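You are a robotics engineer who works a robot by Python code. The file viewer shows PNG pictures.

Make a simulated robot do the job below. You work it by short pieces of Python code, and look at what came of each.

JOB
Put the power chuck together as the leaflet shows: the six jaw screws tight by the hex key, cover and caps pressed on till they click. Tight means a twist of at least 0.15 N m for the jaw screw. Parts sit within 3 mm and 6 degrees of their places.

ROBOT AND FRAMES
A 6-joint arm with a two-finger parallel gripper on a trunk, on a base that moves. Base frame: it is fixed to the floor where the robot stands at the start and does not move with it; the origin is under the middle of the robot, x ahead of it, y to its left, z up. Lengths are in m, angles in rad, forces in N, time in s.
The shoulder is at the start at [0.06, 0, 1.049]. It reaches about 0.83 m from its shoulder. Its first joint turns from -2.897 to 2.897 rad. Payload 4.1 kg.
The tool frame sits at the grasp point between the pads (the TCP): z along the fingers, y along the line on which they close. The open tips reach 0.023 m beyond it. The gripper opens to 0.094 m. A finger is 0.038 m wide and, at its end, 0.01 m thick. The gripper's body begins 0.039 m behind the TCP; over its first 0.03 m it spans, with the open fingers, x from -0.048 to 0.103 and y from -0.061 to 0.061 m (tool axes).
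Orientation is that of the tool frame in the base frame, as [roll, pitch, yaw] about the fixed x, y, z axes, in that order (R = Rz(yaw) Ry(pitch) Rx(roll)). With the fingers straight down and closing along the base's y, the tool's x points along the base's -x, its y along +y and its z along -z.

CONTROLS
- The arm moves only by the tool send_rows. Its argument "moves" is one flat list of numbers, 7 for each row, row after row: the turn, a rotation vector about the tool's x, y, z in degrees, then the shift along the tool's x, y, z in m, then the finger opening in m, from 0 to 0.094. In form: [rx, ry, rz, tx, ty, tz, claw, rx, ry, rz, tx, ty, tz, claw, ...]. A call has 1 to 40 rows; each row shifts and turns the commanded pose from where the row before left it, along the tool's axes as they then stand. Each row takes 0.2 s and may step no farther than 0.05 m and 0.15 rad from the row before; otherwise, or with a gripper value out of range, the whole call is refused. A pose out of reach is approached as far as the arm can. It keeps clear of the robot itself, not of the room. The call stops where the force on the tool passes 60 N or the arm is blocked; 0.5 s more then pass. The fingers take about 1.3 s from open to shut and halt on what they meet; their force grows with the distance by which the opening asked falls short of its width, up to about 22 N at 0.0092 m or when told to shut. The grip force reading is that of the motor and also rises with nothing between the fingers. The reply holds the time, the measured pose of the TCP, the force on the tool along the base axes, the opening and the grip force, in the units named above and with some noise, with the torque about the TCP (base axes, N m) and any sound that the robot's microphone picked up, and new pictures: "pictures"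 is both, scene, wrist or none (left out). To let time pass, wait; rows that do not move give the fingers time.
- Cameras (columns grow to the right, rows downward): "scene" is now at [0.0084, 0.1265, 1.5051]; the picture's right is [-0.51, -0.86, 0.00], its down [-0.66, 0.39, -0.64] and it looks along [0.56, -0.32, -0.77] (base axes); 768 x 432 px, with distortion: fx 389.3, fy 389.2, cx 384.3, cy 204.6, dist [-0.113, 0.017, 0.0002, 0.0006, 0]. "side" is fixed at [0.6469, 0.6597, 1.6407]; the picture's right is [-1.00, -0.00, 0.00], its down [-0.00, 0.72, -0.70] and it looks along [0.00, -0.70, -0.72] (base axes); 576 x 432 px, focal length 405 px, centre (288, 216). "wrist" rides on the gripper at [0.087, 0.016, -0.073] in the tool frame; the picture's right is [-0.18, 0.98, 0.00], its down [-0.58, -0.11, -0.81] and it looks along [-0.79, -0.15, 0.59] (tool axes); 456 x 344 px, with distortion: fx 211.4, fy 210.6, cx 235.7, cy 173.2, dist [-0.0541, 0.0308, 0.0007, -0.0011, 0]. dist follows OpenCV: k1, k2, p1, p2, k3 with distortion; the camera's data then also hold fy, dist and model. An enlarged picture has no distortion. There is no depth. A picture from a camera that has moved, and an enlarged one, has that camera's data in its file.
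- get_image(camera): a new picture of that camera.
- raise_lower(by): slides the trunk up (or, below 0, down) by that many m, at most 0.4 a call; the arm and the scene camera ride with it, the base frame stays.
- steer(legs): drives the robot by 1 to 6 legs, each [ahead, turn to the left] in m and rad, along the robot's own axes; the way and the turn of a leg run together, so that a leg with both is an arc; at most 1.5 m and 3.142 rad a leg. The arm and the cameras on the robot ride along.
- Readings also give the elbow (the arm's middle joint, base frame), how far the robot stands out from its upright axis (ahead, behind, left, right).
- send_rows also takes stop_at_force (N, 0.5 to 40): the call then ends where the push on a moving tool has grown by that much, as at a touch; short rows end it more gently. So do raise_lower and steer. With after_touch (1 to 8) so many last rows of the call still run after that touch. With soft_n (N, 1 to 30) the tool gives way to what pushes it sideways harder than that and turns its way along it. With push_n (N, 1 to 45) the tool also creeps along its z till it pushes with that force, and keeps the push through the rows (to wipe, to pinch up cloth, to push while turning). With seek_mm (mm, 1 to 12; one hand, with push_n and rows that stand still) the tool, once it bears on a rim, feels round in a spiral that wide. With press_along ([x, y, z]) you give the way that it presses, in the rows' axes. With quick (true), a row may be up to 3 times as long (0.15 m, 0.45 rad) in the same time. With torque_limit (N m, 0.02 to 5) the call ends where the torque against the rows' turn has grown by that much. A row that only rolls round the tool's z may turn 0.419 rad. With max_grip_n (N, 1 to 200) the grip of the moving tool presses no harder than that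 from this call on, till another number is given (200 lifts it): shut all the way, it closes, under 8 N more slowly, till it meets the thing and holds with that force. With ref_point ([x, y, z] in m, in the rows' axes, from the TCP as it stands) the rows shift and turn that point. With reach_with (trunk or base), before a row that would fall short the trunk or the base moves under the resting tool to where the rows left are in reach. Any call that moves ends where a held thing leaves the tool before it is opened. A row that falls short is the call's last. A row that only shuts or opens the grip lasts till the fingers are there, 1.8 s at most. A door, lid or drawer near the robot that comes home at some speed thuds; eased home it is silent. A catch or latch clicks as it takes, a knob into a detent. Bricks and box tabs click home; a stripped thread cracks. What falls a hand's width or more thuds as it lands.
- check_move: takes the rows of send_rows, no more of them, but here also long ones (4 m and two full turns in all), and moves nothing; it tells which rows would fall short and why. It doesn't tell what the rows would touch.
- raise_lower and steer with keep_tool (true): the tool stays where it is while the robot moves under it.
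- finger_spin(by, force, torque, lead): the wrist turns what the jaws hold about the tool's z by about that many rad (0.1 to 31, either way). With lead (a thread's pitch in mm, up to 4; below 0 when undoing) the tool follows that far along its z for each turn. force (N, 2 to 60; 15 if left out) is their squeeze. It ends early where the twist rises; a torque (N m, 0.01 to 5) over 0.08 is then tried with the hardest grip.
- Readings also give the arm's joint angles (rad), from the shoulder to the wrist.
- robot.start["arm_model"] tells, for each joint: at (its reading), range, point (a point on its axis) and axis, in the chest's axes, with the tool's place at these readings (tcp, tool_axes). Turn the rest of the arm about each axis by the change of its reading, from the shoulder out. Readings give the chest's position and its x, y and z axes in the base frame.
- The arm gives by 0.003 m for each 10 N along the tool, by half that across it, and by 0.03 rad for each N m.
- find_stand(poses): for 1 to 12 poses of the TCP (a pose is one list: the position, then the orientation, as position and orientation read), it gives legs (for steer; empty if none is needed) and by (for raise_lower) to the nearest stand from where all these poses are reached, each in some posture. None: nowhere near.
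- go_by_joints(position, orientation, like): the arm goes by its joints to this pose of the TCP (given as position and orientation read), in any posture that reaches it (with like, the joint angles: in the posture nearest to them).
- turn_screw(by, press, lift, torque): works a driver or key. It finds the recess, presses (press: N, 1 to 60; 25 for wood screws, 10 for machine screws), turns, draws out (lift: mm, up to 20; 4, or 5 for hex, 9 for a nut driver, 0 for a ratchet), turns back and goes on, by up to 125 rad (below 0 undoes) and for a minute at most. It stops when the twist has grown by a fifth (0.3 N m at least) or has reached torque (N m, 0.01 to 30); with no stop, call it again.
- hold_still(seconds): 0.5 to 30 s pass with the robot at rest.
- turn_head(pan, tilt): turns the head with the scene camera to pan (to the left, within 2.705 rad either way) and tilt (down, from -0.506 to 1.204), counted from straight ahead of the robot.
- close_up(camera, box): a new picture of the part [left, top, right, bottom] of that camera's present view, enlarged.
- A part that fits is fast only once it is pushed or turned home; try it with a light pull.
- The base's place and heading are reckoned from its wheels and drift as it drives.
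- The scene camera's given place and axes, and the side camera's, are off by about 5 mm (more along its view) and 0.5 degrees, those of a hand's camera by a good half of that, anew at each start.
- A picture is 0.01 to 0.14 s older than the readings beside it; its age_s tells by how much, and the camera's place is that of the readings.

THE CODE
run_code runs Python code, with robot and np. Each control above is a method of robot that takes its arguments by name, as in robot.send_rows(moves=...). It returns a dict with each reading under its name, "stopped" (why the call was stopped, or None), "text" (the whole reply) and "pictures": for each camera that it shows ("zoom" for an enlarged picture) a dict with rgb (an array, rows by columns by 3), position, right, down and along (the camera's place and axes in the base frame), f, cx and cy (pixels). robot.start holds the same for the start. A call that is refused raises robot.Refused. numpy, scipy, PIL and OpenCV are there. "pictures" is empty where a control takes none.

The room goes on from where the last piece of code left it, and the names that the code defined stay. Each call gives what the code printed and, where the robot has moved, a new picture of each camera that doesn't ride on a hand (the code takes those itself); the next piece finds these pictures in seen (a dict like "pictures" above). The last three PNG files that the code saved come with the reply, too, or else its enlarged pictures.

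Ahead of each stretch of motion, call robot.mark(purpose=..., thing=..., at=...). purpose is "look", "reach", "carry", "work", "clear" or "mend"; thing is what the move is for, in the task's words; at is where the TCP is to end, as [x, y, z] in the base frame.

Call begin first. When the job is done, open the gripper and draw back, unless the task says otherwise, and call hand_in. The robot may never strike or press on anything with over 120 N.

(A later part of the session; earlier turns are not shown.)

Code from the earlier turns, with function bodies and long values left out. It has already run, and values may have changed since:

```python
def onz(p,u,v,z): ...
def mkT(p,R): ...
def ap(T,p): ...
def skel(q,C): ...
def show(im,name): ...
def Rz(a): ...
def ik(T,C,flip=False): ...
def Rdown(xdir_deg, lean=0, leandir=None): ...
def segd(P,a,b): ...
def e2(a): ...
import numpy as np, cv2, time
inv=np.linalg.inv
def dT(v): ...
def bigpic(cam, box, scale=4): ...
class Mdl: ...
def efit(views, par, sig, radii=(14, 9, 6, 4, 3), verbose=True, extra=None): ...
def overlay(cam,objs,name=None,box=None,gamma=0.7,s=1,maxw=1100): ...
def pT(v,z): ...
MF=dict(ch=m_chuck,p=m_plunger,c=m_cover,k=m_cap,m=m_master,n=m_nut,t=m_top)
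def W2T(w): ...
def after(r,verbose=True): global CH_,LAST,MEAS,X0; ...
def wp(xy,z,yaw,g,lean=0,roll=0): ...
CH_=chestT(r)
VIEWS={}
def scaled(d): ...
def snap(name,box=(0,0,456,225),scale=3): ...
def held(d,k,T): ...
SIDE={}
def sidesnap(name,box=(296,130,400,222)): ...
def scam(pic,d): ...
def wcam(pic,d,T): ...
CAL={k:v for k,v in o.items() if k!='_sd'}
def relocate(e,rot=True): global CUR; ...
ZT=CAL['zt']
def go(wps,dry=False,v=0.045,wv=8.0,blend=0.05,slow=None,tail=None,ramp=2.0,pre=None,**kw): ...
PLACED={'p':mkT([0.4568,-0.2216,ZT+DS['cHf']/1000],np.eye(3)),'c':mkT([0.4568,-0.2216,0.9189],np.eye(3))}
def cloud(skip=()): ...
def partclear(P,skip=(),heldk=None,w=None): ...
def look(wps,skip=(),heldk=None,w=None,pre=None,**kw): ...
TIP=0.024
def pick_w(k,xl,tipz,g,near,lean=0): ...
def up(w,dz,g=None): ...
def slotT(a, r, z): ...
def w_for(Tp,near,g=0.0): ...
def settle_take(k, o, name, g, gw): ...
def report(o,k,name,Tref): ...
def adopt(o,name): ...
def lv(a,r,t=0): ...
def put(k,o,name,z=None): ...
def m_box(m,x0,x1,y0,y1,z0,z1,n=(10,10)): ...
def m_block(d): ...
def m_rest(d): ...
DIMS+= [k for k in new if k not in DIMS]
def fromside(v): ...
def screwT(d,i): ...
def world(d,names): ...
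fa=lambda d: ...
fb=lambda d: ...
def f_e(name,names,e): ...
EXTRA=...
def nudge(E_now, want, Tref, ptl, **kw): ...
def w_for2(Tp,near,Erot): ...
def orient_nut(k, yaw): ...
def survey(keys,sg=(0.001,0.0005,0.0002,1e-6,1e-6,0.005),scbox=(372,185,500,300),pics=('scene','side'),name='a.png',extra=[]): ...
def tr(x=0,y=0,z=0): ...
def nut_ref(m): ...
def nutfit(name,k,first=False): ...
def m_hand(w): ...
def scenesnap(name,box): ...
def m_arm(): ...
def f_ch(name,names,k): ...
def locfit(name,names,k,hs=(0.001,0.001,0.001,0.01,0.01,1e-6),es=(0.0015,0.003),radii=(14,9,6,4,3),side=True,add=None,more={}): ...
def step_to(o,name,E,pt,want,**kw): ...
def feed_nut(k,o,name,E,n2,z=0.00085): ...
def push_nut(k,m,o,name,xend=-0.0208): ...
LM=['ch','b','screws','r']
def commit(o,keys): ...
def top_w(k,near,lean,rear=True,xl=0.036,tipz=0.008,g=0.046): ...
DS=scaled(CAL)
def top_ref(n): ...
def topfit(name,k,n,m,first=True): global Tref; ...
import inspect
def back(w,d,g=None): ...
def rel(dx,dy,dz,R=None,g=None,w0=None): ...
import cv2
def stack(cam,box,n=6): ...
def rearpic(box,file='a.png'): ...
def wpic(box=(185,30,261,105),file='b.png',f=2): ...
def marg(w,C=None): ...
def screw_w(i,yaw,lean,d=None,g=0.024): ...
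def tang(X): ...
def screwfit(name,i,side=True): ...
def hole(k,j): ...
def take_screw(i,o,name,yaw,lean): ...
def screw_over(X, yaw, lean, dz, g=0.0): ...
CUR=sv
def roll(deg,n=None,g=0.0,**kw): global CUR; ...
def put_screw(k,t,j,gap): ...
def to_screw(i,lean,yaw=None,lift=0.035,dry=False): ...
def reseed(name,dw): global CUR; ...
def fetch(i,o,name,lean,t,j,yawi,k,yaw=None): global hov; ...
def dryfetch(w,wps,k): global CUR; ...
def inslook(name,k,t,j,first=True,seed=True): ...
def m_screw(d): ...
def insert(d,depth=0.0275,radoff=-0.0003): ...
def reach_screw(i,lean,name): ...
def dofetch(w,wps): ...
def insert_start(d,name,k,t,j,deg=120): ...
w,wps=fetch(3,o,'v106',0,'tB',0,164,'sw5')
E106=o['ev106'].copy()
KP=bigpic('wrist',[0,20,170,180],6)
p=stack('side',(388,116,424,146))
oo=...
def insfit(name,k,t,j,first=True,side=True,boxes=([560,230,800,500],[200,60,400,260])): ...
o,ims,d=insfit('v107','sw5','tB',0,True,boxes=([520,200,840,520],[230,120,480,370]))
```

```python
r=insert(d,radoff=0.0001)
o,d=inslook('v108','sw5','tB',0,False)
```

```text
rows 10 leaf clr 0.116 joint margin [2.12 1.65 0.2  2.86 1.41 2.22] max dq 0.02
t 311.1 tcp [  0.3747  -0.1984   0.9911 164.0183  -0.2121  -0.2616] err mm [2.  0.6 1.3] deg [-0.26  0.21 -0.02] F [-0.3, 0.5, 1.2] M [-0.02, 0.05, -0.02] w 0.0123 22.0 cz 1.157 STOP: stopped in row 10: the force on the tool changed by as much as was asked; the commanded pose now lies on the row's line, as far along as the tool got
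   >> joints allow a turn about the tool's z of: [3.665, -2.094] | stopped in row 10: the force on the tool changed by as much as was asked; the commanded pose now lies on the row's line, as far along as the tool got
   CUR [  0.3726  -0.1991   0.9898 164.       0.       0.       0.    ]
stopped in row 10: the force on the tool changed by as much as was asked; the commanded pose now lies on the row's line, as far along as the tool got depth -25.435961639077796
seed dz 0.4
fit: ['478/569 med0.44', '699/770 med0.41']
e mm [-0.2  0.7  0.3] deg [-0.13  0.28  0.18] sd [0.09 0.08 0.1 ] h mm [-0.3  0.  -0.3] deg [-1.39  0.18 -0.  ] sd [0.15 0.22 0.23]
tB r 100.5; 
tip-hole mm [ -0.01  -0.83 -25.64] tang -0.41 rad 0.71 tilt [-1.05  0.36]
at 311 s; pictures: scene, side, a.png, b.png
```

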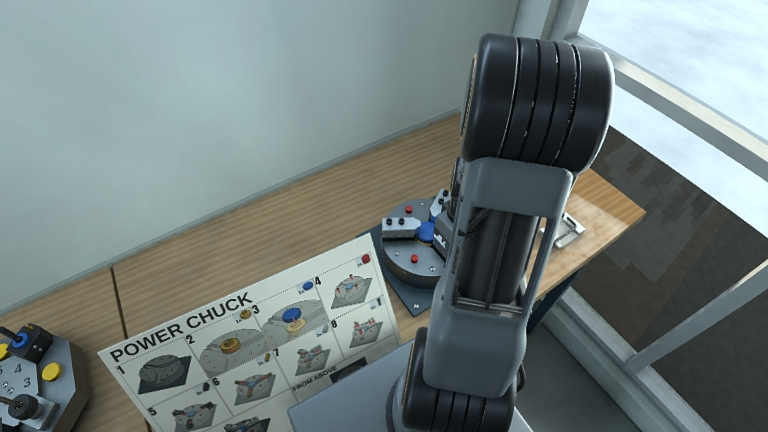

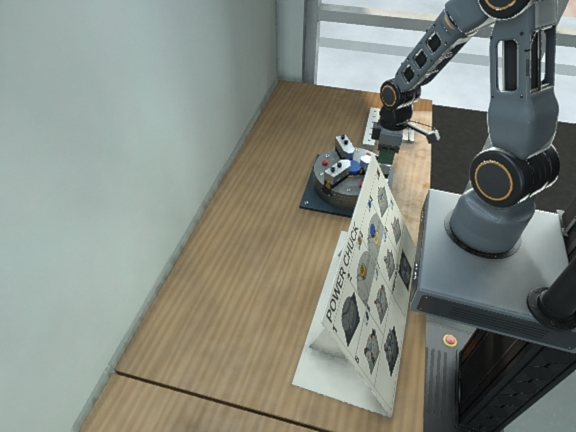

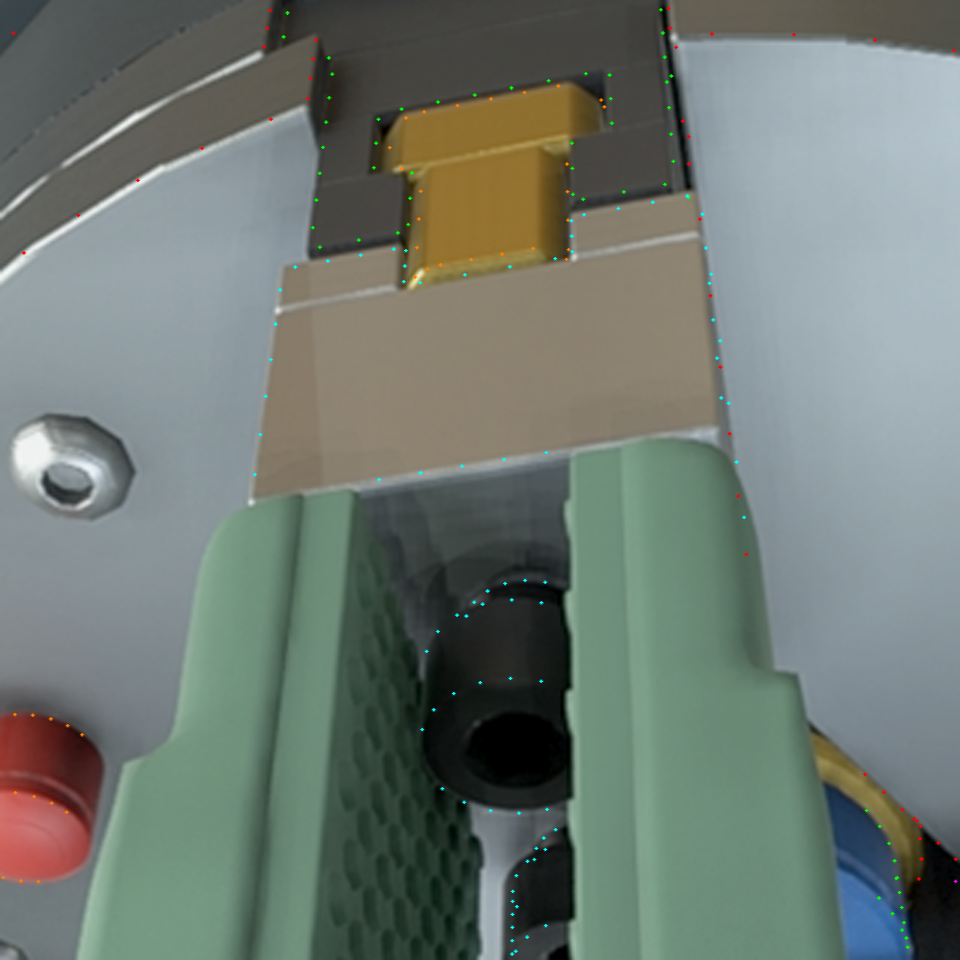

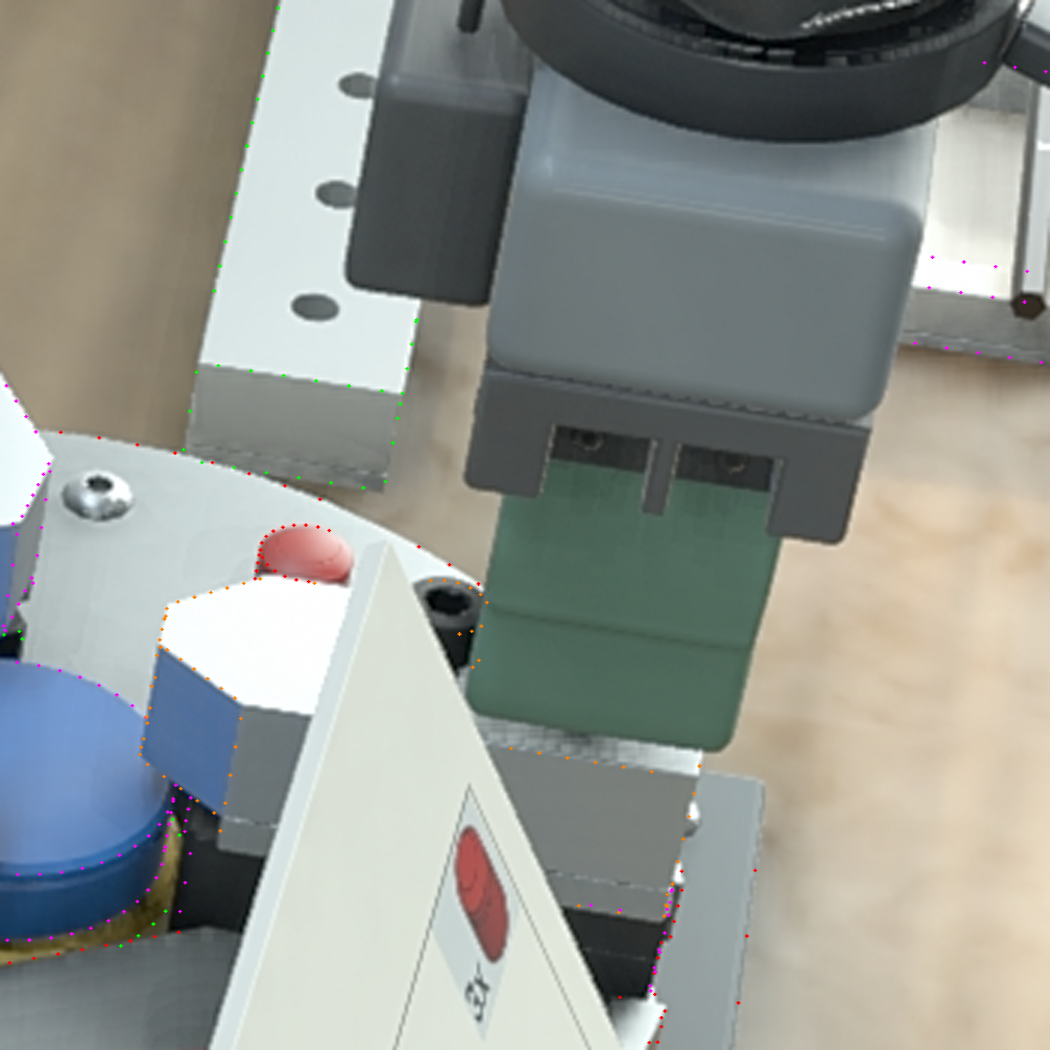

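```python
put_screw('sw5','tB',0,0.0045); relocate(o['ev108'],rot=False)
m=m_screw(DS); print({k:(type(v),len(v) if hasattr(v,'__len__') else v) for k,v in m.__dict__.items()}); print([a for a in dir(m) if a[0]!='_'])
out=m.pts(np.array([1.,1,1])); print([x.shape for x in out], out[0][:3], out[1][:3])
for k,v in m.__dict__.items(): print(k,v[:2])
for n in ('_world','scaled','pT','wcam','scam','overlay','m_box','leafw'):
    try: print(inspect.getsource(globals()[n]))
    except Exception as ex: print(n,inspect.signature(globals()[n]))
import dis
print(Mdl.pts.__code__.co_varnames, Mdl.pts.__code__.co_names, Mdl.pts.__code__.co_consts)
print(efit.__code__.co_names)
```

```text
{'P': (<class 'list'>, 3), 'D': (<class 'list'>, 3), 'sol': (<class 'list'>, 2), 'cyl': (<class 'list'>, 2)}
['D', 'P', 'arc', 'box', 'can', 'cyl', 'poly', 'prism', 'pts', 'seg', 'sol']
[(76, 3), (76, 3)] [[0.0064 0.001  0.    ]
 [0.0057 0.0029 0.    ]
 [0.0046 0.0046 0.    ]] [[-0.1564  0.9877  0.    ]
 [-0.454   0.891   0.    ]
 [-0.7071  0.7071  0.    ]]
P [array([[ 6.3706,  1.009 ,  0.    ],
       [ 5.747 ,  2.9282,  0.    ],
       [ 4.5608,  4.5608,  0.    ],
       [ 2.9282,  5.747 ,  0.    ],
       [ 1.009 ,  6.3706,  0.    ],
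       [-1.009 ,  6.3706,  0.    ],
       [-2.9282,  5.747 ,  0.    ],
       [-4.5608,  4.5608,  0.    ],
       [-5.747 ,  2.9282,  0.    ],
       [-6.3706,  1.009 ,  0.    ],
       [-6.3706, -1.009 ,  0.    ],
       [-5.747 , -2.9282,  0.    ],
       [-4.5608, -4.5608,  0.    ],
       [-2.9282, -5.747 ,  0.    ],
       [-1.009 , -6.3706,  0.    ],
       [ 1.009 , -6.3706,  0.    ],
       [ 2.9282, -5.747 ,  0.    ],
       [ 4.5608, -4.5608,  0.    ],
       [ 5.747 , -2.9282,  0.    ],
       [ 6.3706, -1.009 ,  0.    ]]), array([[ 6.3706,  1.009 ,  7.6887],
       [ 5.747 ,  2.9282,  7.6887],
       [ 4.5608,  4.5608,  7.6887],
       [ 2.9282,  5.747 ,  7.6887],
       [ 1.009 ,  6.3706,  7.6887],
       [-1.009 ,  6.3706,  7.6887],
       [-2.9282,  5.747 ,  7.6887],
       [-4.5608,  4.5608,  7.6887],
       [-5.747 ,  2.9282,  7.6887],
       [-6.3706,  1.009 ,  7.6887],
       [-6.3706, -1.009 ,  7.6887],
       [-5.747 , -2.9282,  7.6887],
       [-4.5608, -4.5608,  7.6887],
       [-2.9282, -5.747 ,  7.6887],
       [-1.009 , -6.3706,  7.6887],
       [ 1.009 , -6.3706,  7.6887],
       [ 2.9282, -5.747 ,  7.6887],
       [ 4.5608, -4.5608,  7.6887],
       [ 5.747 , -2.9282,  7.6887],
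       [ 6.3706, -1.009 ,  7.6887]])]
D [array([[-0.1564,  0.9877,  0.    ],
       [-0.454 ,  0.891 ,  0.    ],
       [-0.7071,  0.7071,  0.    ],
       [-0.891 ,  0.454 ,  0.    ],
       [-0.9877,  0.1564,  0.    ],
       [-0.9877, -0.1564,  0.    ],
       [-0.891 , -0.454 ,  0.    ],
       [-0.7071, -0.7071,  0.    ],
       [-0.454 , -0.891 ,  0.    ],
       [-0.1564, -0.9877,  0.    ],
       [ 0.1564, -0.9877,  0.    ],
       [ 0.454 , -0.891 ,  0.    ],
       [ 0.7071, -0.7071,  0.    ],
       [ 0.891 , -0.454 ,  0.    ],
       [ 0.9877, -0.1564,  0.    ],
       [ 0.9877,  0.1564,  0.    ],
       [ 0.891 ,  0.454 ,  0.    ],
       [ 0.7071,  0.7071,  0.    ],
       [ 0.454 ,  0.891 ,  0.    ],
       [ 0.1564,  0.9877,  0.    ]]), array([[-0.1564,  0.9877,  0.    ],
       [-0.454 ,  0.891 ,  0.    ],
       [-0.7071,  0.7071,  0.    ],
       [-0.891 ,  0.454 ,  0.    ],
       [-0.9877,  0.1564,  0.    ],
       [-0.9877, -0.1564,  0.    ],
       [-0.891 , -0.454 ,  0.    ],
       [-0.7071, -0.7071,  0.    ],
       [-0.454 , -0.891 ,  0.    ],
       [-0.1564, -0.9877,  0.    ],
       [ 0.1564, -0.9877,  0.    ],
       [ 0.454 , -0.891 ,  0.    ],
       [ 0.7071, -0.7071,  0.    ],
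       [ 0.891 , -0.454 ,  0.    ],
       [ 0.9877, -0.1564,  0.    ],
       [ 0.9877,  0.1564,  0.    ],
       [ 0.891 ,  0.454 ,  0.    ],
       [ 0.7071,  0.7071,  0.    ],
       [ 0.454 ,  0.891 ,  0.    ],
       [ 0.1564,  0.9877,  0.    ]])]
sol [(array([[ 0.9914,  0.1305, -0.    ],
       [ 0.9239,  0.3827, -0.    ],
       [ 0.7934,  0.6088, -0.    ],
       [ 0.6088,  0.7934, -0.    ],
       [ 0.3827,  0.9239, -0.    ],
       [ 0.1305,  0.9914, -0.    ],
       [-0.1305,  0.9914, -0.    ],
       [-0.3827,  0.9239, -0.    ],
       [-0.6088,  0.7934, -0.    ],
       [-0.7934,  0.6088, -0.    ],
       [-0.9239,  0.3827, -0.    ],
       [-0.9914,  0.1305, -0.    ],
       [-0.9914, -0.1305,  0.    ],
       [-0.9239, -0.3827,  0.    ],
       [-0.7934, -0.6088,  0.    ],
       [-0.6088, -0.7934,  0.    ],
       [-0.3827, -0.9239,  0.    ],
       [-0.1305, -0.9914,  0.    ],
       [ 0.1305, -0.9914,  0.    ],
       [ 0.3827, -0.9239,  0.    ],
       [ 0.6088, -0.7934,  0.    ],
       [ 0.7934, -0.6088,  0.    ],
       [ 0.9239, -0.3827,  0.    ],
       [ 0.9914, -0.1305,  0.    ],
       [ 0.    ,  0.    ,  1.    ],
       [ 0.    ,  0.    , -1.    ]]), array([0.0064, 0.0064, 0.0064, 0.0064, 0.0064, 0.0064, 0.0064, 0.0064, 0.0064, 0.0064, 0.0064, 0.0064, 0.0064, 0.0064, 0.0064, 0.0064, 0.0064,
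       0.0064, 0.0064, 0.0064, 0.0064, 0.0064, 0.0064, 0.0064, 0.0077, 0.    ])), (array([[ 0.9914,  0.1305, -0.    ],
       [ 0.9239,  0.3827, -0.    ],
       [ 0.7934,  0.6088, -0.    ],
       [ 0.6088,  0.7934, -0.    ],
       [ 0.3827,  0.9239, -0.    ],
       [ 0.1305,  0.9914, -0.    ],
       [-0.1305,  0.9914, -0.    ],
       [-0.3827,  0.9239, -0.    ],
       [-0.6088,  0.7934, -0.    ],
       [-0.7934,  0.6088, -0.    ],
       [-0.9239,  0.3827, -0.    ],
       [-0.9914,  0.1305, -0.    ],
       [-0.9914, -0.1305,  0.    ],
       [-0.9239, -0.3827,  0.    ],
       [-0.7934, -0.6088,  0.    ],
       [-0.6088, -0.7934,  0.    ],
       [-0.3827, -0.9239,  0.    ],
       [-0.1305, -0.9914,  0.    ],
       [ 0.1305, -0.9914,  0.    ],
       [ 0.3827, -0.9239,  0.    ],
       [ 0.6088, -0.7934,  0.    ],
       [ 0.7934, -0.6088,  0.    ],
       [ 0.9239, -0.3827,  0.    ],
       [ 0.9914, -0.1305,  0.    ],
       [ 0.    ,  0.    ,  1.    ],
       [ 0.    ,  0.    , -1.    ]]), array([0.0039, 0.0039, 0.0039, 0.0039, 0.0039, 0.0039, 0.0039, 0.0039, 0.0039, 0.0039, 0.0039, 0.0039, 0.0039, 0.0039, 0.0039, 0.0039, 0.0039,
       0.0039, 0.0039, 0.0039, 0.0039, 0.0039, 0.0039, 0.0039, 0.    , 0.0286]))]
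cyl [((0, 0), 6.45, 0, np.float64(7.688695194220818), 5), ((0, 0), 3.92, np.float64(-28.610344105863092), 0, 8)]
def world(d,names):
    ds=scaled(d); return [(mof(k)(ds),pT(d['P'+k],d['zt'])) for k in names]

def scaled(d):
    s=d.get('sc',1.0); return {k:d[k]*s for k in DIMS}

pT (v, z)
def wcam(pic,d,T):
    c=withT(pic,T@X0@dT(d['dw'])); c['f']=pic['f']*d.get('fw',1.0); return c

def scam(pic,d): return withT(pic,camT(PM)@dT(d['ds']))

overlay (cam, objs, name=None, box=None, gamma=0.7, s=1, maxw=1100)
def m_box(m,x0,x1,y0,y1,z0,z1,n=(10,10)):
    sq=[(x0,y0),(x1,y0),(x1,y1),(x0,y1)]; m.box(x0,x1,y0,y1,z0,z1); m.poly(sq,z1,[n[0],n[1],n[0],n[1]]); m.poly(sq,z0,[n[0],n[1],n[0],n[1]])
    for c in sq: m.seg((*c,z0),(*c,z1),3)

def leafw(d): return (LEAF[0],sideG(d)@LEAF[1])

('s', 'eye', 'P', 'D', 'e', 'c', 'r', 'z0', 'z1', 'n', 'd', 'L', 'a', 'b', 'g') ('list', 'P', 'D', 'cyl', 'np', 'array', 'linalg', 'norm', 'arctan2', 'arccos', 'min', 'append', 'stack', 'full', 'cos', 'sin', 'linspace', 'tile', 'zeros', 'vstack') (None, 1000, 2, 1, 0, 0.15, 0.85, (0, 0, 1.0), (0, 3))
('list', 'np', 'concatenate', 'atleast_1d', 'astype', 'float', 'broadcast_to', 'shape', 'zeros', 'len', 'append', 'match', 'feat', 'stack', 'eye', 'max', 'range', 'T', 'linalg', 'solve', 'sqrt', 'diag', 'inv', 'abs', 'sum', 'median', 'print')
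at 311 s; pictures: none, as the robot has not moved
```

```python
class KeyM(Mdl):
    def __init__(s,d):
        Mdl.__init__(s); L,S,R,A=[d['y'+k] for k in 'LSRA']; s.rc=A/np.sqrt(3)
        st=[((0,0,z),(0,0,1),(1,0,0)) for z in np.linspace(2,L-R,26)]
        for a in np.radians(np.linspace(15,75,5)): st.append(((R-R*np.cos(a),0,L-R+R*np.sin(a)),(np.sin(a),0,np.cos(a)),(np.cos(a),0,-np.sin(a))))
        st+=[((x,0,L),(1,0,0),(0,0,-1)) for x in np.linspace(R,S-1.5,9)]
        s.st=np.array(st,float); an=np.radians(np.arange(6)*60); s.cs=np.c_[np.cos(an),np.sin(an)]
        H=s.cs*s.rc
        for k in range(6):
            a,b=H[k],H[(k+1)%6]; s.seg((a[0],a[1],0),(b[0],b[1],0),2); s.seg((S,a[1],L-a[0]),(S,b[1],L-b[0]),2)
        an=an+np.pi/6; n=np.c_[np.cos(an),np.sin(an)]; h=A/2000-0.00005
        s.sol.append((np.vstack([np.c_[n,np.zeros(6)],[[0,0,1],[0,0,-1]]]),np.r_[np.full(6,h),(L-R)/1000,0]))
        N=np.c_[np.zeros(6),n[:,1],n[:,0]]; s.sol.append((np.vstack([N,[[1,0,0],[-1,0,0]]]),np.r_[h+N[:,2]*L/1000,S/1000,-R/1000]))
    def pts(s,eye):
        P,D=Mdl.pts(s,eye); c,t,n=s.st[:,0],s.st[:,1],s.st[:,2]
        V=(s.cs[None,:,:1]*n[:,None]+s.cs[None,:,1:]*np.array([0,1.,0]))*s.rc
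        sd=np.cross(t,np.array(eye)*1000-c); k=(V*sd[:,None]).sum(2).argmax(1); v=V[np.arange(len(c)),k]
        return np.vstack([P,(c+v)/1000,(c-v)/1000]),np.vstack([D,t,t])
MF['y']=KeyM
for k,v in dict(yL=92.,yS=35.,yR=10.,yA=6.).items():
    DS[k]=v; CAL[k]=v
    if k not in DIMS: DIMS.append(k) if isinstance(DIMS,list) else DIMS.update({k:v})
print(type(DIMS))
ur=np.r_[e2(CAL['Pr'][2]),0]; vr=np.array([-ur[1],ur[0],0])
PS=bigpic('side',[385,112,428,150],6); cam=scam(PS,CAL)
show(cv2.resize(PS['rgb'],None,fx=4,fy=4,interpolation=cv2.INTER_CUBIC),'a.png'); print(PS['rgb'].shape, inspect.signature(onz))
```

```text
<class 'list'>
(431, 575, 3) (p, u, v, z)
at 311 s; pictures: none, as the robot has not moved
```

```python
zr=ZT+(DS['rH']+3.0)/1000
K0=mkT([0.2345,-0.432,zr],np.stack([ur,[0,0,1.],-vr],1)); CAL['qy']=np.zeros(6)
PS=bigpic('side',[378,108,436,152],6)
def keyobj(d,T=None): return (KeyM(scaled(d)),(K0 if T is None else T)@dT(d['qy']))
def f_key(name,ename):
    pic,T,w=VIEWS[name]
    return lambda d:(wcam(pic,d,T@dT(d[ename])),[(m_rest(scaled(d)),pT(d['Pr'],d['zt'])),(m_block(scaled(d)),pT(d['Pb'],d['zt'])),keyobj(d),(m_hand(w),T@dT(d[ename]))])
fs=lambda d:(scam(PS,d),[(m_rest(scaled(d)),pT(d['Pr'],d['zt'])),keyobj(d)])
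par=dict(CAL); par['ea']=E106.copy()
show(overlay(*fs(par),s=1.5,maxw=1000),'a.png'); show(overlay(*f_key('k106','ea')(par),maxw=1000),'b.png')
```

```text
at 311 s; pictures: a.png, b.png
```

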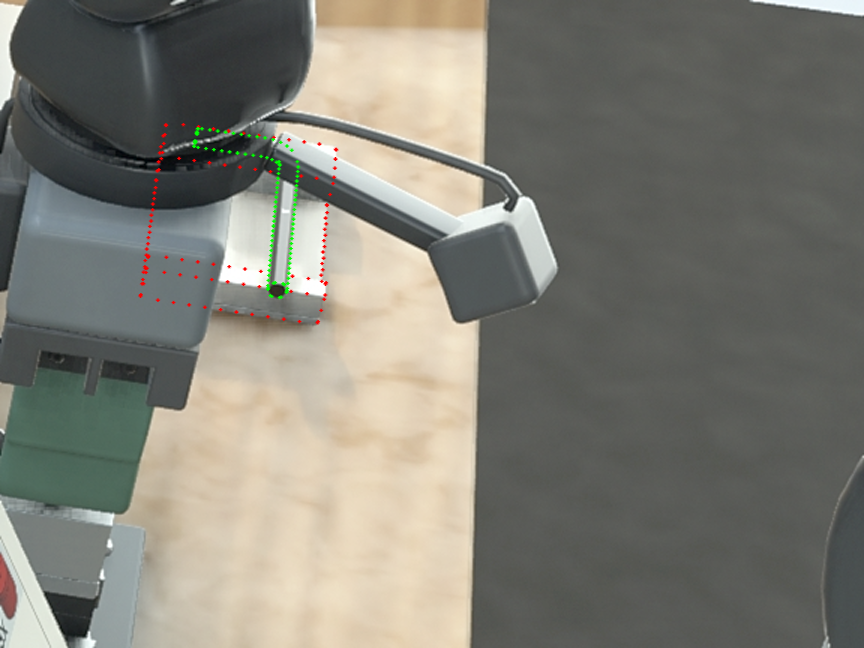

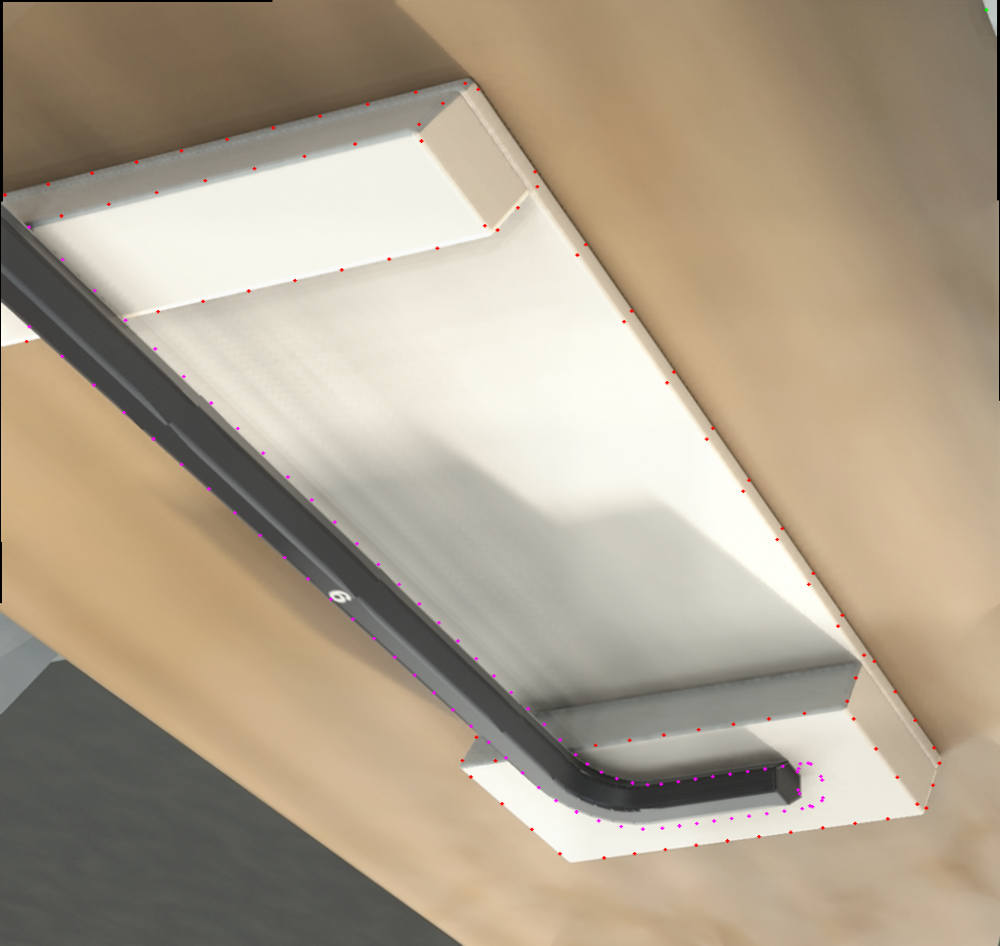

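```python
PS=SIDE['v106'][0]
par=dict(CAL); par['yS']=32.; par['ea']=E106.copy()
ini={'v102':(1.8,-2.6,0,0.04,0.36,0.2),'v98':(0,-2.4,-0.8,-0.09,0.43,-0.05),'v94':(0.4,1.0,0.7,0.13,0.26,0.11)}
sg={'qy':[0.002,0.0003,0.002,0.002,0.03,0.002],'yL':3,'yS':3,'yR':3,'yA':0.1,'ea':[0.0004]*3+[0.001]*3}
vs=[(PS,fs),(VIEWS['k106'][0],f_key('k106','ea'))]
for n,e in ini.items():
    par['e'+n]=np.r_[np.array(e[:3])/1000,np.radians(e[3:])]; sg['e'+n]=[0.0004]*3+[0.001]*3; vs.append((VIEWS[n][0],f_key(n,'e'+n)))
o=efit(vs,par,sg,radii=(14,9,6,4,3))
print({k:round(float(o[k]),2) for k in ('yL','yS','yR','yA')},(o['qy'][:3]*1000).round(2),np.degrees(o['qy'][3:]).round(2),{k:o['_sd'][k] for k in ('yL','yS','yR')})
show(overlay(*vs[0][1](o),box=[250,190,420,370],s=5),'a.png'); show(overlay(*vs[1][1](o),maxw=1000),'b.png'); show(overlay(*vs[2][1](o),box=[90,250,560,600],s=2),'c.png')
```

```text
fit: ['195/220 med0.27', '158/177 med0.34', '223/228 med0.29', '147/149 med0.27', '196/200 med0.33']
{'yL': 91.15, 'yS': 32.41, 'yR': 9.64, 'yA': 5.8} [-0.04  0.18 -0.56] [-0.01 -0.12  0.  ] {'yL': np.float64(0.1696240418949683), 'yS': np.float64(0.12898735191949415), 'yR': np.float64(0.3670717514779336)}
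at 311 s; pictures: a.png, b.png, c.png
```

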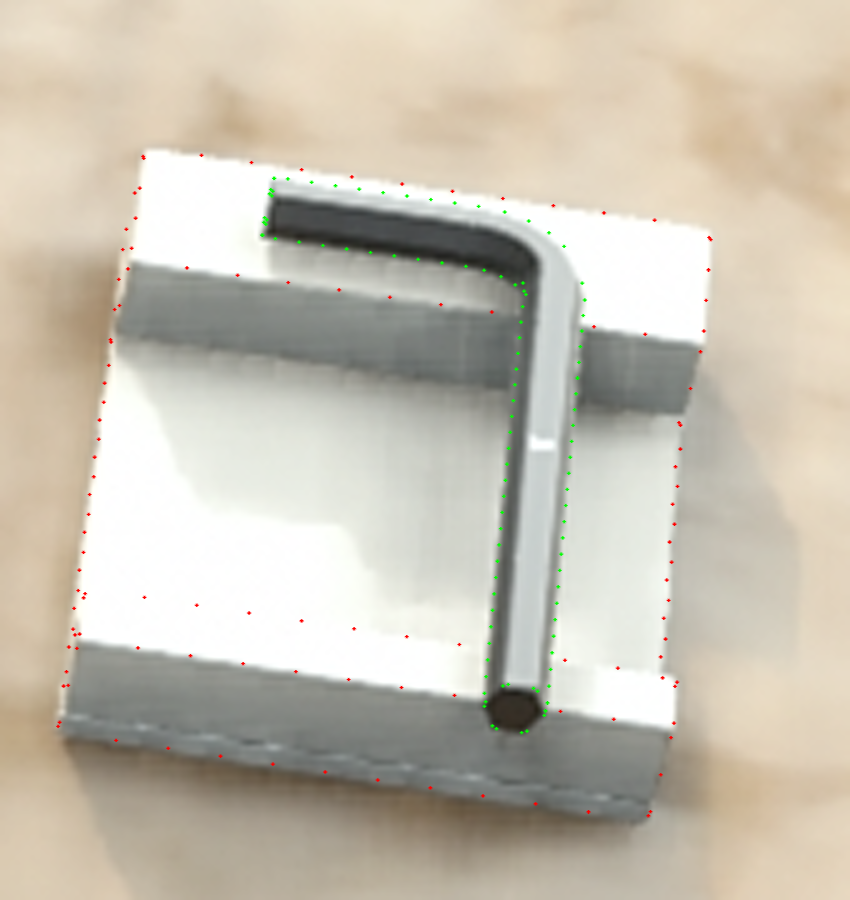

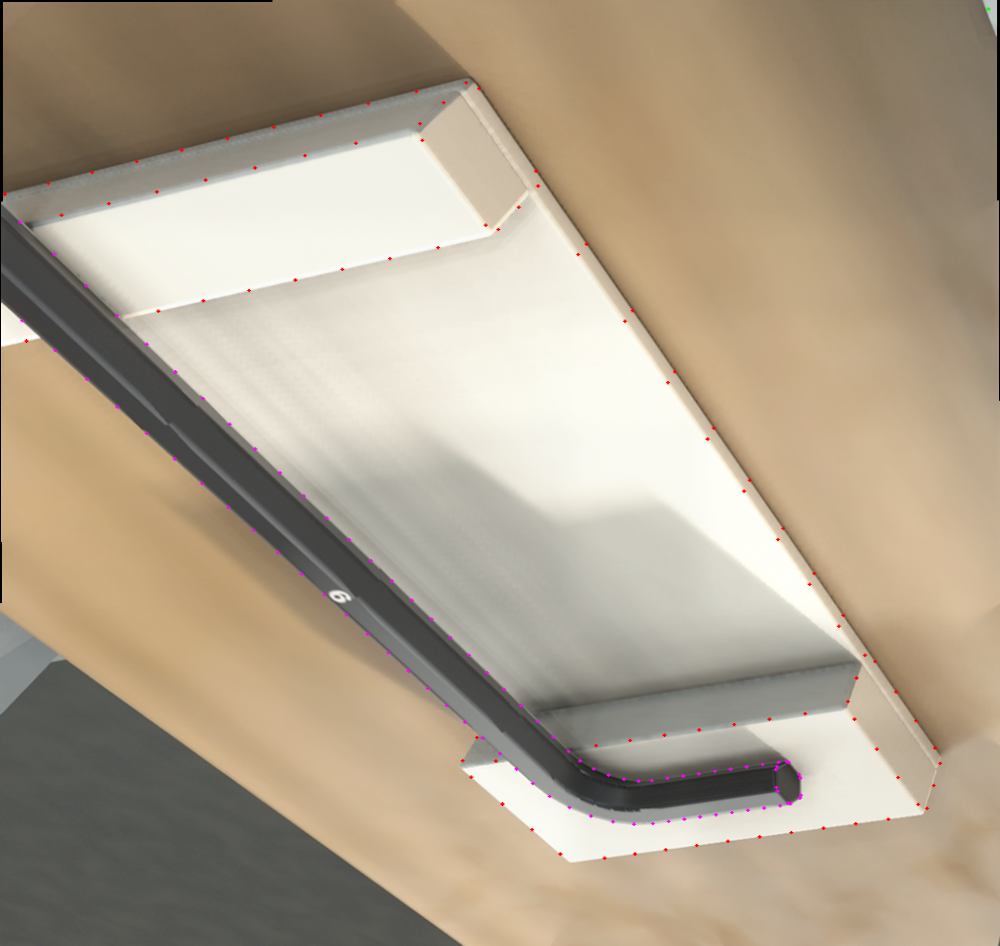

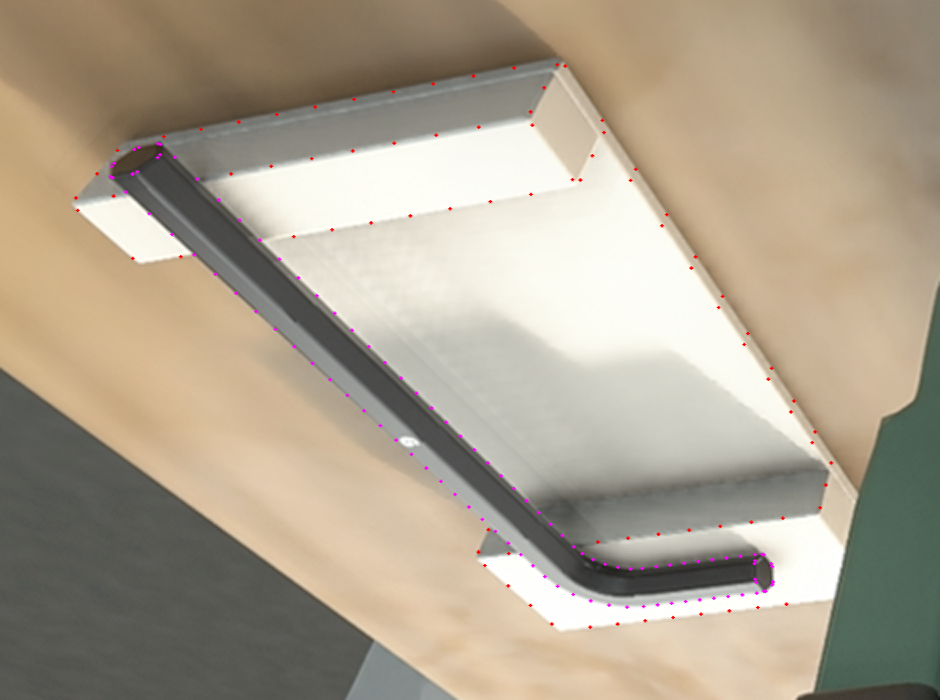

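```python
for k in ('yL','yS','yR','yA'): DS[k]=CAL[k]=float(o[k])
KEY0=K0@dT(o['qy']); CAL['qy']=np.zeros(6); PLACED['y']=KEY0.copy()
Tr=pT(CAL['Pr'],ZT); print('key in rest',(inv(Tr)@KEY0)[:3,3]*1000)
def m_block(d):
    m=Mdl(); m_box(m,-d['bW']/2,d['bW']/2,-d['bL']/2,d['bL']/2,0,d['bH'],(6,24))
    for i in range(6): m.arc((0,(2.5-i)*d['ss']),d['bhr'],d['bH'],16)
    return m
MF['b']=m_block; DS['bhr']=CAL['bhr']=4.3; DIMS.append('bhr')
par=dict(CAL); par['ea']=E106.copy()
fb=lambda d:(wcam(VIEWS['v106'][0],d,VIEWS['v106'][1]@dT(d['ea'])),world(d,['b','r'])+[(m_screw(scaled(d)),screwT(d,3)),(m_hand(0.0236),VIEWS['v106'][1]@dT(d['ea']))])
ob=efit([(VIEWS['v106'][0],fb)],par,{'ea':[0.0004]*3+[0.001]*3,'bhr':0.5},radii=(9,6,4,3)); print('hole r',ob['bhr']); DS['bhr']=CAL['bhr']=float(ob['bhr'])
def key_w(K,al,zc=0.072,g=0.022,floor=0.0022):
    yaw=np.degrees(np.arctan2(K[1,2],K[0,2]))%360; R=Rdown(yaw,al); c=ap(K,[0,0,zc]); c[2]=ZT+DS['rh']/1000+floor
    c=c-R@np.array([0.019,0,TIP]); return np.array(wp(c,c[2],yaw,g,al))
def bhole(i): return ap(pT(CAL['Pb'],ZT),[0,(2.5-i)*DS['ss']/1000,DS['bH']/1000])
def standT(X,head): return mkT(X,Rz(np.radians(head)))
for al in (12,15,18,21):
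    g=key_w(KEY0,al); print(al,g.round(4),marg(g),marg(up(g,0.04,0.02))[1] if marg(up(g,0.04,0.02)) else None)
al=15; g=key_w(KEY0,al); H=inv(W2T(g))@KEY0; print(H.round(3))
for i in (0,1,2):
    for psi in (314,329,344):
        T=standT(bhole(i)-[0,0,0.0178],psi+90)@inv(H); w=np.r_[T[:3,3],psi,al-90,0,0]; assert np.allclose(W2T(w),T,atol=5e-3)
        print(i,psi,w.round(3),marg(w)[1],partclear(np.array([w]),('y',),None,0.03))
```

```text
key in rest [-14.602   55.4597  15.4524]
fit: ['220/235 med0.47']
hole r 4.385366102633811
12 [  0.2185  -0.4876   0.8804 253.9764  12.       0.       0.022 ] (array([1.59, 0.83, 0.95, 2.8 , 0.88, 0.09]), array([ 1.27,  1.23,  0.99,  0.06,  1.13, -2.91]), np.float64(0.182)) [ 1.27  1.14  1.03  0.06  1.17 -2.91]
15 [  0.2181  -0.489    0.8811 253.9764  15.       0.       0.022 ] (array([1.59, 0.78, 0.86, 2.79, 0.79, 0.08]), array([ 1.27,  1.27,  0.9 ,  0.07,  1.22, -2.92]), np.float64(0.18)) [ 1.27  1.18  0.95  0.07  1.26 -2.91]
18 [  0.2177  -0.4904   0.8817 253.9764  18.       0.       0.022 ] (array([1.59, 0.73, 0.76, 2.78, 0.69, 0.08]), array([ 1.28,  1.33,  0.8 ,  0.08,  1.32, -2.92]), np.float64(0.178)) [ 1.28  1.23  0.86  0.08  1.36 -2.92]
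21 [  0.2173  -0.4919   0.8822 253.9764  21.       0.       0.022 ] (array([1.58, 0.67, 0.64, 2.77, 0.58, 0.08]), array([ 1.28,  1.39,  0.67,  0.09,  1.43, -2.92]), np.float64(0.176)) [ 1.28  1.29  0.75  0.09  1.46 -2.92]
[[-0.    -0.259  0.966 -0.053]
 [-1.     0.    -0.     0.   ]
 [-0.    -0.966 -0.259  0.032]
 [ 0.     0.     0.     1.   ]]
0 314 [  0.354  -0.412   0.912 314.    -75.      0.      0.   ] [1.2  1.03 1.99 2.39 1.22 0.09] ((0.0178, 'b', 4, 0), 0.392)
0 329 [  0.352  -0.416   0.912 329.    -75.      0.      0.   ] [1.28 1.06 1.85 2.01 1.2  0.21] ((0.0161, 'r', 0, 0), 0.397)
0 344 [  0.35   -0.42    0.912 344.    -75.      0.      0.   ] [1.32 1.12 1.67 1.67 1.25 0.37] ((0.017, 'r', 0, 0), 0.403)
1 314 [  0.344  -0.447   0.912 314.    -75.      0.      0.   ] [1.23 1.06 1.87 2.34 1.15 0.16] ((0.0147, 'r', 0, 0), 0.392)
1 329 [  0.342  -0.451   0.912 329.    -75.      0.      0.   ] [1.3  1.1  1.71 1.96 1.17 0.31] ((0.015, 'r', 0, 0), 0.397)
1 344 [  0.34   -0.455   0.912 344.    -75.      0.      0.   ] [1.34 1.18 1.51 1.62 1.25 0.47] ((0.017, 'r', 0, 0), 0.403)
2 314 [  0.335  -0.482   0.912 314.    -75.      0.      0.   ] [1.26 1.1  1.73 2.28 1.09 0.24] ((0.0139, 'b', 0, 0), 0.392)
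2 329 [  0.332  -0.485   0.912 329.    -75.      0.      0.   ] [1.32 1.16 1.56 1.9  1.14 0.42] ((0.0173, 'r', 0, 0), 0.397)
2 344 [  0.33   -0.489   0.912 344.    -75.      0.      0.   ] [1.35 1.25 1.33 1.58 1.26 0.59] ((0.017, 'r', 0, 0), 0.403)
at 311 s; pictures: none, as the robot has not moved
```

```python
EXTRA[:]=[e for e in EXTRA if e[0] in ('b','r','ch')]
gk=key_w(KEY0,15); hov=up(gk,0.022,0.022); hov[:3]+=0.002*tang(gk)
a=up(CUR,0.035,0.022); b=up(hov,0.04,0.022); m=(a+b)/2; m[2]=a[2]-0.015
wps=[a,m,b,hov]
P=look(wps,skip=('sw5',),blend=0.04,pre=0.02,wv=8.2); print(P.round(3))
def jpath(P):
    for x in P: print(x.round(3),ik(W2T(x),CH_).round(2))
H=inv(W2T(gk))@KEY0
T=standT(bhole(1)+[0,0,0.010],74)@inv(H); ws=np.r_[T[:3,3],344,-75,0,0]
w2=[up(gk,0.03,0.0), np.r_[0.245,-0.48,0.965,285,5,0,0], np.r_[0.30,-0.465,0.975,335,-30,0,0], up(ws,0.022,0.0), ws]
sv=CUR.copy(); CUR=np.r_[gk[:6],0.0]; P2=look(w2,skip=('y',),w=0.007,blend=0.05,wv=8.0); CUR=sv; jpath(P2)
print('tip z',np.array([ap(W2T(x)@H,[0,0,0])[2] for x in P2]).round(3))
```

```text
rows 15 leaf clr 0.116 joint margin [1.59 0.84 0.2  2.69 0.75 0.09] max dq 0.24
parts ((0.0066, 'sw4', 2, 0), 0.42)
[[  0.373  -0.198   1.    164.      0.      0.      0.021]
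 [  0.367  -0.209   1.022 167.399   0.567   0.      0.022]
 [  0.354  -0.234   1.021 175.067   1.845   0.      0.022]
 [  0.341  -0.259   1.018 182.735   3.123   0.      0.022]
 [  0.328  -0.284   1.016 190.403   4.402   0.      0.022]
 [  0.315  -0.308   1.013 198.071   5.68    0.      0.022]
 [  0.302  -0.333   1.01  205.739   6.958   0.      0.022]
 [  0.289  -0.358   1.003 213.408   8.237   0.      0.022]
 [  0.276  -0.383   0.992 221.076   9.515   0.      0.022]
 [  0.263  -0.408   0.98  228.744  10.794   0.      0.022]
 [  0.25   -0.432   0.969 236.412  12.072   0.      0.022]
 [  0.237  -0.457   0.958 244.08   13.35    0.      0.022]
 [  0.224  -0.482   0.943 251.749  14.629   0.      0.022]
 [  0.22   -0.489   0.914 253.976  15.      0.      0.022]
 [  0.22   -0.489   0.903 253.976  15.      0.      0.022]]
rows 21 leaf clr 0.181 joint margin [ 1.52  0.81  0.88  1.25  0.76 -0.13] max dq 6.19
parts ((0.0102, 'r', 4, 0), 0.402)
[  0.218  -0.489   0.892 253.976  15.      0.      0.   ] [ 1.27  1.25  0.92  0.07  1.23 -2.92]
[  0.221  -0.488   0.917 257.894  13.737   0.      0.   ] [ 1.26  1.17  0.98  0.05  1.22 -2.96]
[  0.228  -0.486   0.93  265.127  11.406   0.      0.   ] [ 1.24  1.11  1.06  0.02  1.17 -3.06]
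[  0.234  -0.484   0.943 272.359   9.075   0.      0.   ] [ 1.22  1.05  1.13 -0.    1.12  3.13]
[  0.24   -0.482   0.955 279.568   6.676   0.      0.   ] [ 1.21  0.99  1.2  -0.02  1.07  3.03]
[  0.247  -0.48    0.963 286.469   3.51    0.      0.   ] [ 1.19  0.94  1.27 -0.02  0.99  2.92]
[  0.254  -0.478   0.967 292.899  -0.529   0.      0.   ] [1.19 0.89 1.36 0.   0.89 2.8 ]
[  0.261  -0.476   0.968 299.124  -4.887   0.      0.   ] [1.19 0.85 1.43 0.05 0.79 2.66]
[  0.267  -0.474   0.969 305.349  -9.244   0.      0.   ] [1.19 0.82 1.49 0.13 0.7  2.49]
[  0.274  -0.472   0.97  311.574 -13.602   0.      0.   ] [1.2  0.79 1.54 0.25 0.63 2.28]
[  0.281  -0.47    0.972 317.799 -17.959   0.      0.   ] [1.21 0.78 1.58 0.4  0.59 2.04]
[  0.288  -0.468   0.973 324.024 -22.317   0.      0.   ] [1.22 0.77 1.61 0.57 0.59 1.78]
[  0.295  -0.466   0.974 330.134 -26.825   0.      0.   ] [1.24 0.78 1.62 0.72 0.63 1.53]
[  0.302  -0.464   0.974 334.741 -32.812   0.      0.   ] [1.26 0.79 1.63 0.91 0.68 1.29]
[  0.309  -0.463   0.972 337.007 -40.035   0.      0.   ] [1.28 0.81 1.65 1.1  0.74 1.07]
[  0.315  -0.461   0.97  338.497 -47.486   0.      0.   ] [1.3  0.84 1.66 1.27 0.82 0.89]
[  0.322  -0.459   0.967 339.987 -54.937   0.      0.   ] [1.32 0.89 1.66 1.4  0.92 0.75]
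[  0.329  -0.458   0.965 341.478 -62.388   0.      0.   ] [1.33 0.94 1.64 1.49 1.04 0.64]
[  0.335  -0.456   0.962 342.968 -69.839   0.      0.   ] [1.34 1.   1.62 1.56 1.16 0.57]
[  0.34   -0.455   0.95  344.    -75.      0.      0.   ] [1.34 1.07 1.57 1.61 1.25 0.51]
[  0.34   -0.455   0.939 344.    -75.      0.      0.   ] [1.34 1.1  1.56 1.61 1.25 0.5 ]
tip z [0.875 0.898 0.909 0.92  0.93  0.935 0.934 0.931 0.929 0.927 0.925 0.923 0.921 0.918 0.913 0.909 0.905 0.903 0.901 0.89  0.88 ]
at 311 s; pictures: none, as the robot has not moved
```

```python
def armclear(w,skip=('y',)):
    C,N=cloud(skip); q=ik(W2T(w),CH_); s=skel(q,CH_)
    tcp=W2T(w); fl=ap(tcp,[0,0,-0.11])
    return round(min(segd(C,s['fa'],s['wr'])-0.045,segd(C,s['wr'],s['wr']+[0,0,1e-4])-0.055,segd(C,s['wr'],fl)-0.042),3)
al=22; gk=key_w(KEY0,al); H=inv(W2T(gk))@KEY0; print(gk,marg(gk),marg(up(gk,0.06,0)))
for i in (2,3,4):
    for psi in (235,245,254,262):
        T=standT(bhole(i)-[0,0,0.0178],psi+90)@inv(H); w=np.r_[T[:3,3],psi,al-90,0,0]
        print(i,psi,w.round(3),marg(w)[1],partclear(np.array([w]),('y',),None,0.03)[0],armclear(w))
for i in (3,4):
    X=bhole(i); print(i,[ (marg(wp(X,z,150,0.02)) or [0,None])[1] for z in (0.92,0.99)])
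```

```text
[  0.2171  -0.4924   0.8823 253.9764  22.       0.       0.022 ] (array([1.58, 0.64, 0.59, 2.77, 0.54, 0.08]), array([ 1.28,  1.42,  0.62,  0.09,  1.47, -2.92]), np.float64(0.175)) (array([1.58, 0.79, 0.69, 2.77, 0.49, 0.08]), array([ 1.28,  1.27,  0.73,  0.09,  1.51, -2.92]), np.float64(0.181))
2 235 [  0.357  -0.479   0.915 235.    -68.      0.      0.   ] [ 0.74  1.1   1.57 -1.8   1.03 -0.49] (0.0157, 'b', 0, 0) -0.021
2 245 [  0.354  -0.477   0.915 245.    -68.      0.      0.   ] [ 0.78  1.06  1.69 -2.06  0.97 -0.37] (0.0157, 'b', 0, 0) -0.01
2 254 [  0.352  -0.476   0.915 254.    -68.      0.      0.   ] [ 0.82  1.03  1.78 -2.31  0.94 -0.27] (0.0157, 'b', 0, 0) 0.008
2 262 [  0.349  -0.476   0.915 262.    -68.      0.      0.   ] [ 0.87  1.01  1.84 -2.54  0.93 -0.18] (0.0157, 'b', 0, 0) 0.011
3 235 [  0.347  -0.514   0.915 235.    -68.      0.      0.   ] [ 0.79  1.15  1.45 -1.8   0.99 -0.57] (0.0157, 'b', 0, 0) 0.01
3 245 [  0.344  -0.512   0.915 245.    -68.      0.      0.   ] [ 0.83  1.1   1.57 -2.06  0.92 -0.44] (0.0157, 'b', 0, 0) 0.013
3 254 [  0.342  -0.511   0.915 254.    -68.      0.      0.   ] [ 0.87  1.07  1.66 -2.32  0.88 -0.32] (0.0161, 'b', 0, 0) 0.022
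3 262 [  0.339  -0.51    0.915 262.    -68.      0.      0.   ] [ 0.92  1.05  1.72 -2.56  0.86 -0.22] (0.0157, 'b', 0, 0) 0.028
4 235 [  0.337  -0.548   0.915 235.    -68.      0.      0.   ] [ 0.84  1.21  1.3  -1.78  0.94 -0.67] (0.0158, 'b', 0, 0) 0.044
4 245 [  0.334  -0.547   0.915 245.    -68.      0.      0.   ] [ 0.88  1.15  1.44 -2.05  0.86 -0.52] (0.0159, 'b', 0, 0) 0.044
4 254 [  0.332  -0.546   0.915 254.    -68.      0.      0.   ] [ 0.92  1.12  1.53 -2.32  0.81 -0.38] (0.0157, 'b', 0, 0) 0.047
4 262 [  0.329  -0.545   0.915 262.    -68.      0.      0.   ] [ 0.97  1.1   1.59 -2.57  0.78 -0.26] (0.0159, 'b', 0, 0) 0.045
3 [array([ 1.06,  1.21,  0.89,  0.  ,  1.04, -0.85]), array([ 1.06,  1.08,  0.92, -0.  ,  1.15, -0.85])]
4 [array([ 1.08,  1.43,  0.44,  0.  ,  1.26, -0.88]), array([ 1.08,  1.29,  0.51,  0.  ,  1.34, -0.88])]
at 311 s; pictures: none, as the robot has not moved
```

```python
hov=up(gk,0.024,0.022); hov[:3]+=0.002*tang(gk)
a=up(CUR,0.035,0.022); b=up(hov,0.04,0.022); m=(a+b)/2; m[2]=a[2]-0.015
wps=[a,m,b,hov]
P=look(wps,skip=('sw5',),blend=0.04,pre=0.02,wv=8.2)
HS=3; PSI=254.0
T=standT(bhole(HS)+[0,0,0.010],PSI+90)@inv(H); ws=np.r_[T[:3,3],PSI,al-90,0,0]
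w2=[up(gk,0.03,0.0), np.r_[0.26,-0.50,0.965,PSI,0,0,0], up(ws,0.025,0.0), ws]
sv=CUR.copy(); CUR=np.r_[gk[:6],0.0]; P2=look(w2,skip=('y',),w=0.007,blend=0.05,wv=7.0); CUR=sv; jpath(P2)
print('tip z',np.array([ap(W2T(x)@H,[0,0,0])[2] for x in P2]).round(3)); print([armclear(x) for x in P2])
```

```text
rows 15 leaf clr 0.116 joint margin [1.58 0.7  0.2  2.62 0.52 0.09] max dq 0.28
parts ((0.0067, 'sw4', 2, 0), 0.42)
rows 16 leaf clr 0.160 joint margin [1.58 0.67 0.62 0.56 0.53 0.08] max dq 0.50
parts ((0.0102, 'r', 4, 0), 0.351)
[  0.217  -0.492   0.893 253.976  22.      0.      0.   ] [ 1.28  1.39  0.65  0.09  1.47 -2.92]
[  0.224  -0.494   0.92  253.98   18.34    0.      0.   ] [ 1.27  1.26  0.81  0.08  1.38 -2.91]
[  0.238  -0.496   0.937 253.988  11.518   0.      0.   ] [ 1.23  1.13  0.99  0.06  1.21 -2.87]
[  0.251  -0.498   0.953 253.995   4.695   0.      0.   ] [ 1.2   1.03  1.13  0.03  1.06 -2.83]
[  0.262  -0.5     0.963 253.999  -2.127   0.      0.   ] [ 1.17  0.95  1.24 -0.02  0.91 -2.77]
[  0.271  -0.501   0.965 254.     -8.949   0.      0.   ] [ 1.14  0.9   1.35 -0.09  0.75 -2.7 ]
[  0.279  -0.503   0.966 254.    -15.771   0.      0.   ] [ 1.11  0.86  1.44 -0.2   0.6  -2.58]
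[  0.287  -0.504   0.966 254.    -22.593   0.      0.   ] [ 1.08  0.83  1.52 -0.38  0.46 -2.38]
[  0.295  -0.505   0.966 254.    -29.415   0.      0.   ] [ 1.05  0.81  1.59 -0.71  0.36 -2.04]
[  0.304  -0.506   0.967 254.    -36.237   0.      0.   ] [ 1.02  0.81  1.65 -1.2   0.32 -1.54]
[  0.312  -0.507   0.967 254.    -43.059   0.      0.   ] [ 0.98  0.81  1.69 -1.67  0.36 -1.05]
[  0.32   -0.508   0.967 254.    -49.881   0.      0.   ] [ 0.95  0.83  1.72 -1.97  0.47 -0.74]
[  0.328  -0.509   0.967 254.    -56.704   0.      0.   ] [ 0.92  0.86  1.74 -2.13  0.6  -0.55]
[  0.336  -0.51    0.967 254.    -63.526   0.      0.   ] [ 0.89  0.9   1.74 -2.23  0.74 -0.44]
[  0.342  -0.511   0.954 254.    -68.      0.      0.   ] [ 0.87  0.96  1.72 -2.29  0.85 -0.37]
[  0.342  -0.511   0.943 254.    -68.      0.      0.   ] [ 0.87  0.99  1.7  -2.3   0.86 -0.35]
tip z [0.875 0.897 0.908 0.917 0.92  0.917 0.912 0.908 0.905 0.903 0.902 0.901 0.902 0.902 0.891 0.88 ]
[np.float64(0.093), np.float64(0.122), np.float64(0.143), np.float64(0.161), np.float64(0.17), np.float64(0.169), np.float64(0.165), np.float64(0.159), np.float64(0.153), np.float64(0.145), np.float64(0.136), np.float64(0.116), np.float64(0.093), np.float64(0.07), np.float64(0.047), np.float64(0.041)]
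at 311 s; pictures: none, as the robot has not moved
```

```python
robot.mark(purpose='reach',thing='hex key',at=list(gk[:3]))
r=go(wps,blend=0.04,pre=0.02,wv=8.2)
snap('v109'); sidesnap('v109',(360,90,440,170))
dz=LAST['position'][2]-0.0012-CUR[2]; print('seed dz %.1f'%(dz*1000))
if abs(dz)>0.0015: reseed('v109',[0,0,dz])
LM=['ch','b','r']
o,vs=locfit('v109',LM,None,es=(0.003,0.005),radii=(24,14,9,6,4,3))
show(overlay(*vs[0][1](o),maxw=1300),'a.png'); show(overlay(*vs[1][1](o),maxw=800),'b.png')
```

```text
rows 16 leaf clr 0.116 joint margin [1.58 0.7  0.2  2.62 0.52 0.09] max dq 0.28
t 315.2 tcp [  0.2204  -0.4921   0.906  254.2245  21.9682   0.2037] err mm [ 1.3  0.3 -0.3] deg [ 0.11  0.03 -0.23] F [0.1, -0.7, -0.5] M [0.04, 0.02, 0.01] w 0.0222 0.1 cz 1.157  
   >> joints allow a turn about the tool's z of: [5.934, 0.0]
seed dz -0.4
fit: ['362/418 med0.52', '517/552 med0.33']
e mm [ 0.4 -0.4  1.7] deg [ 0.2   0.04 -0.14] sd [0.09 0.06 0.16]
at 315 s; pictures: scene, side, a.png, b.png
```

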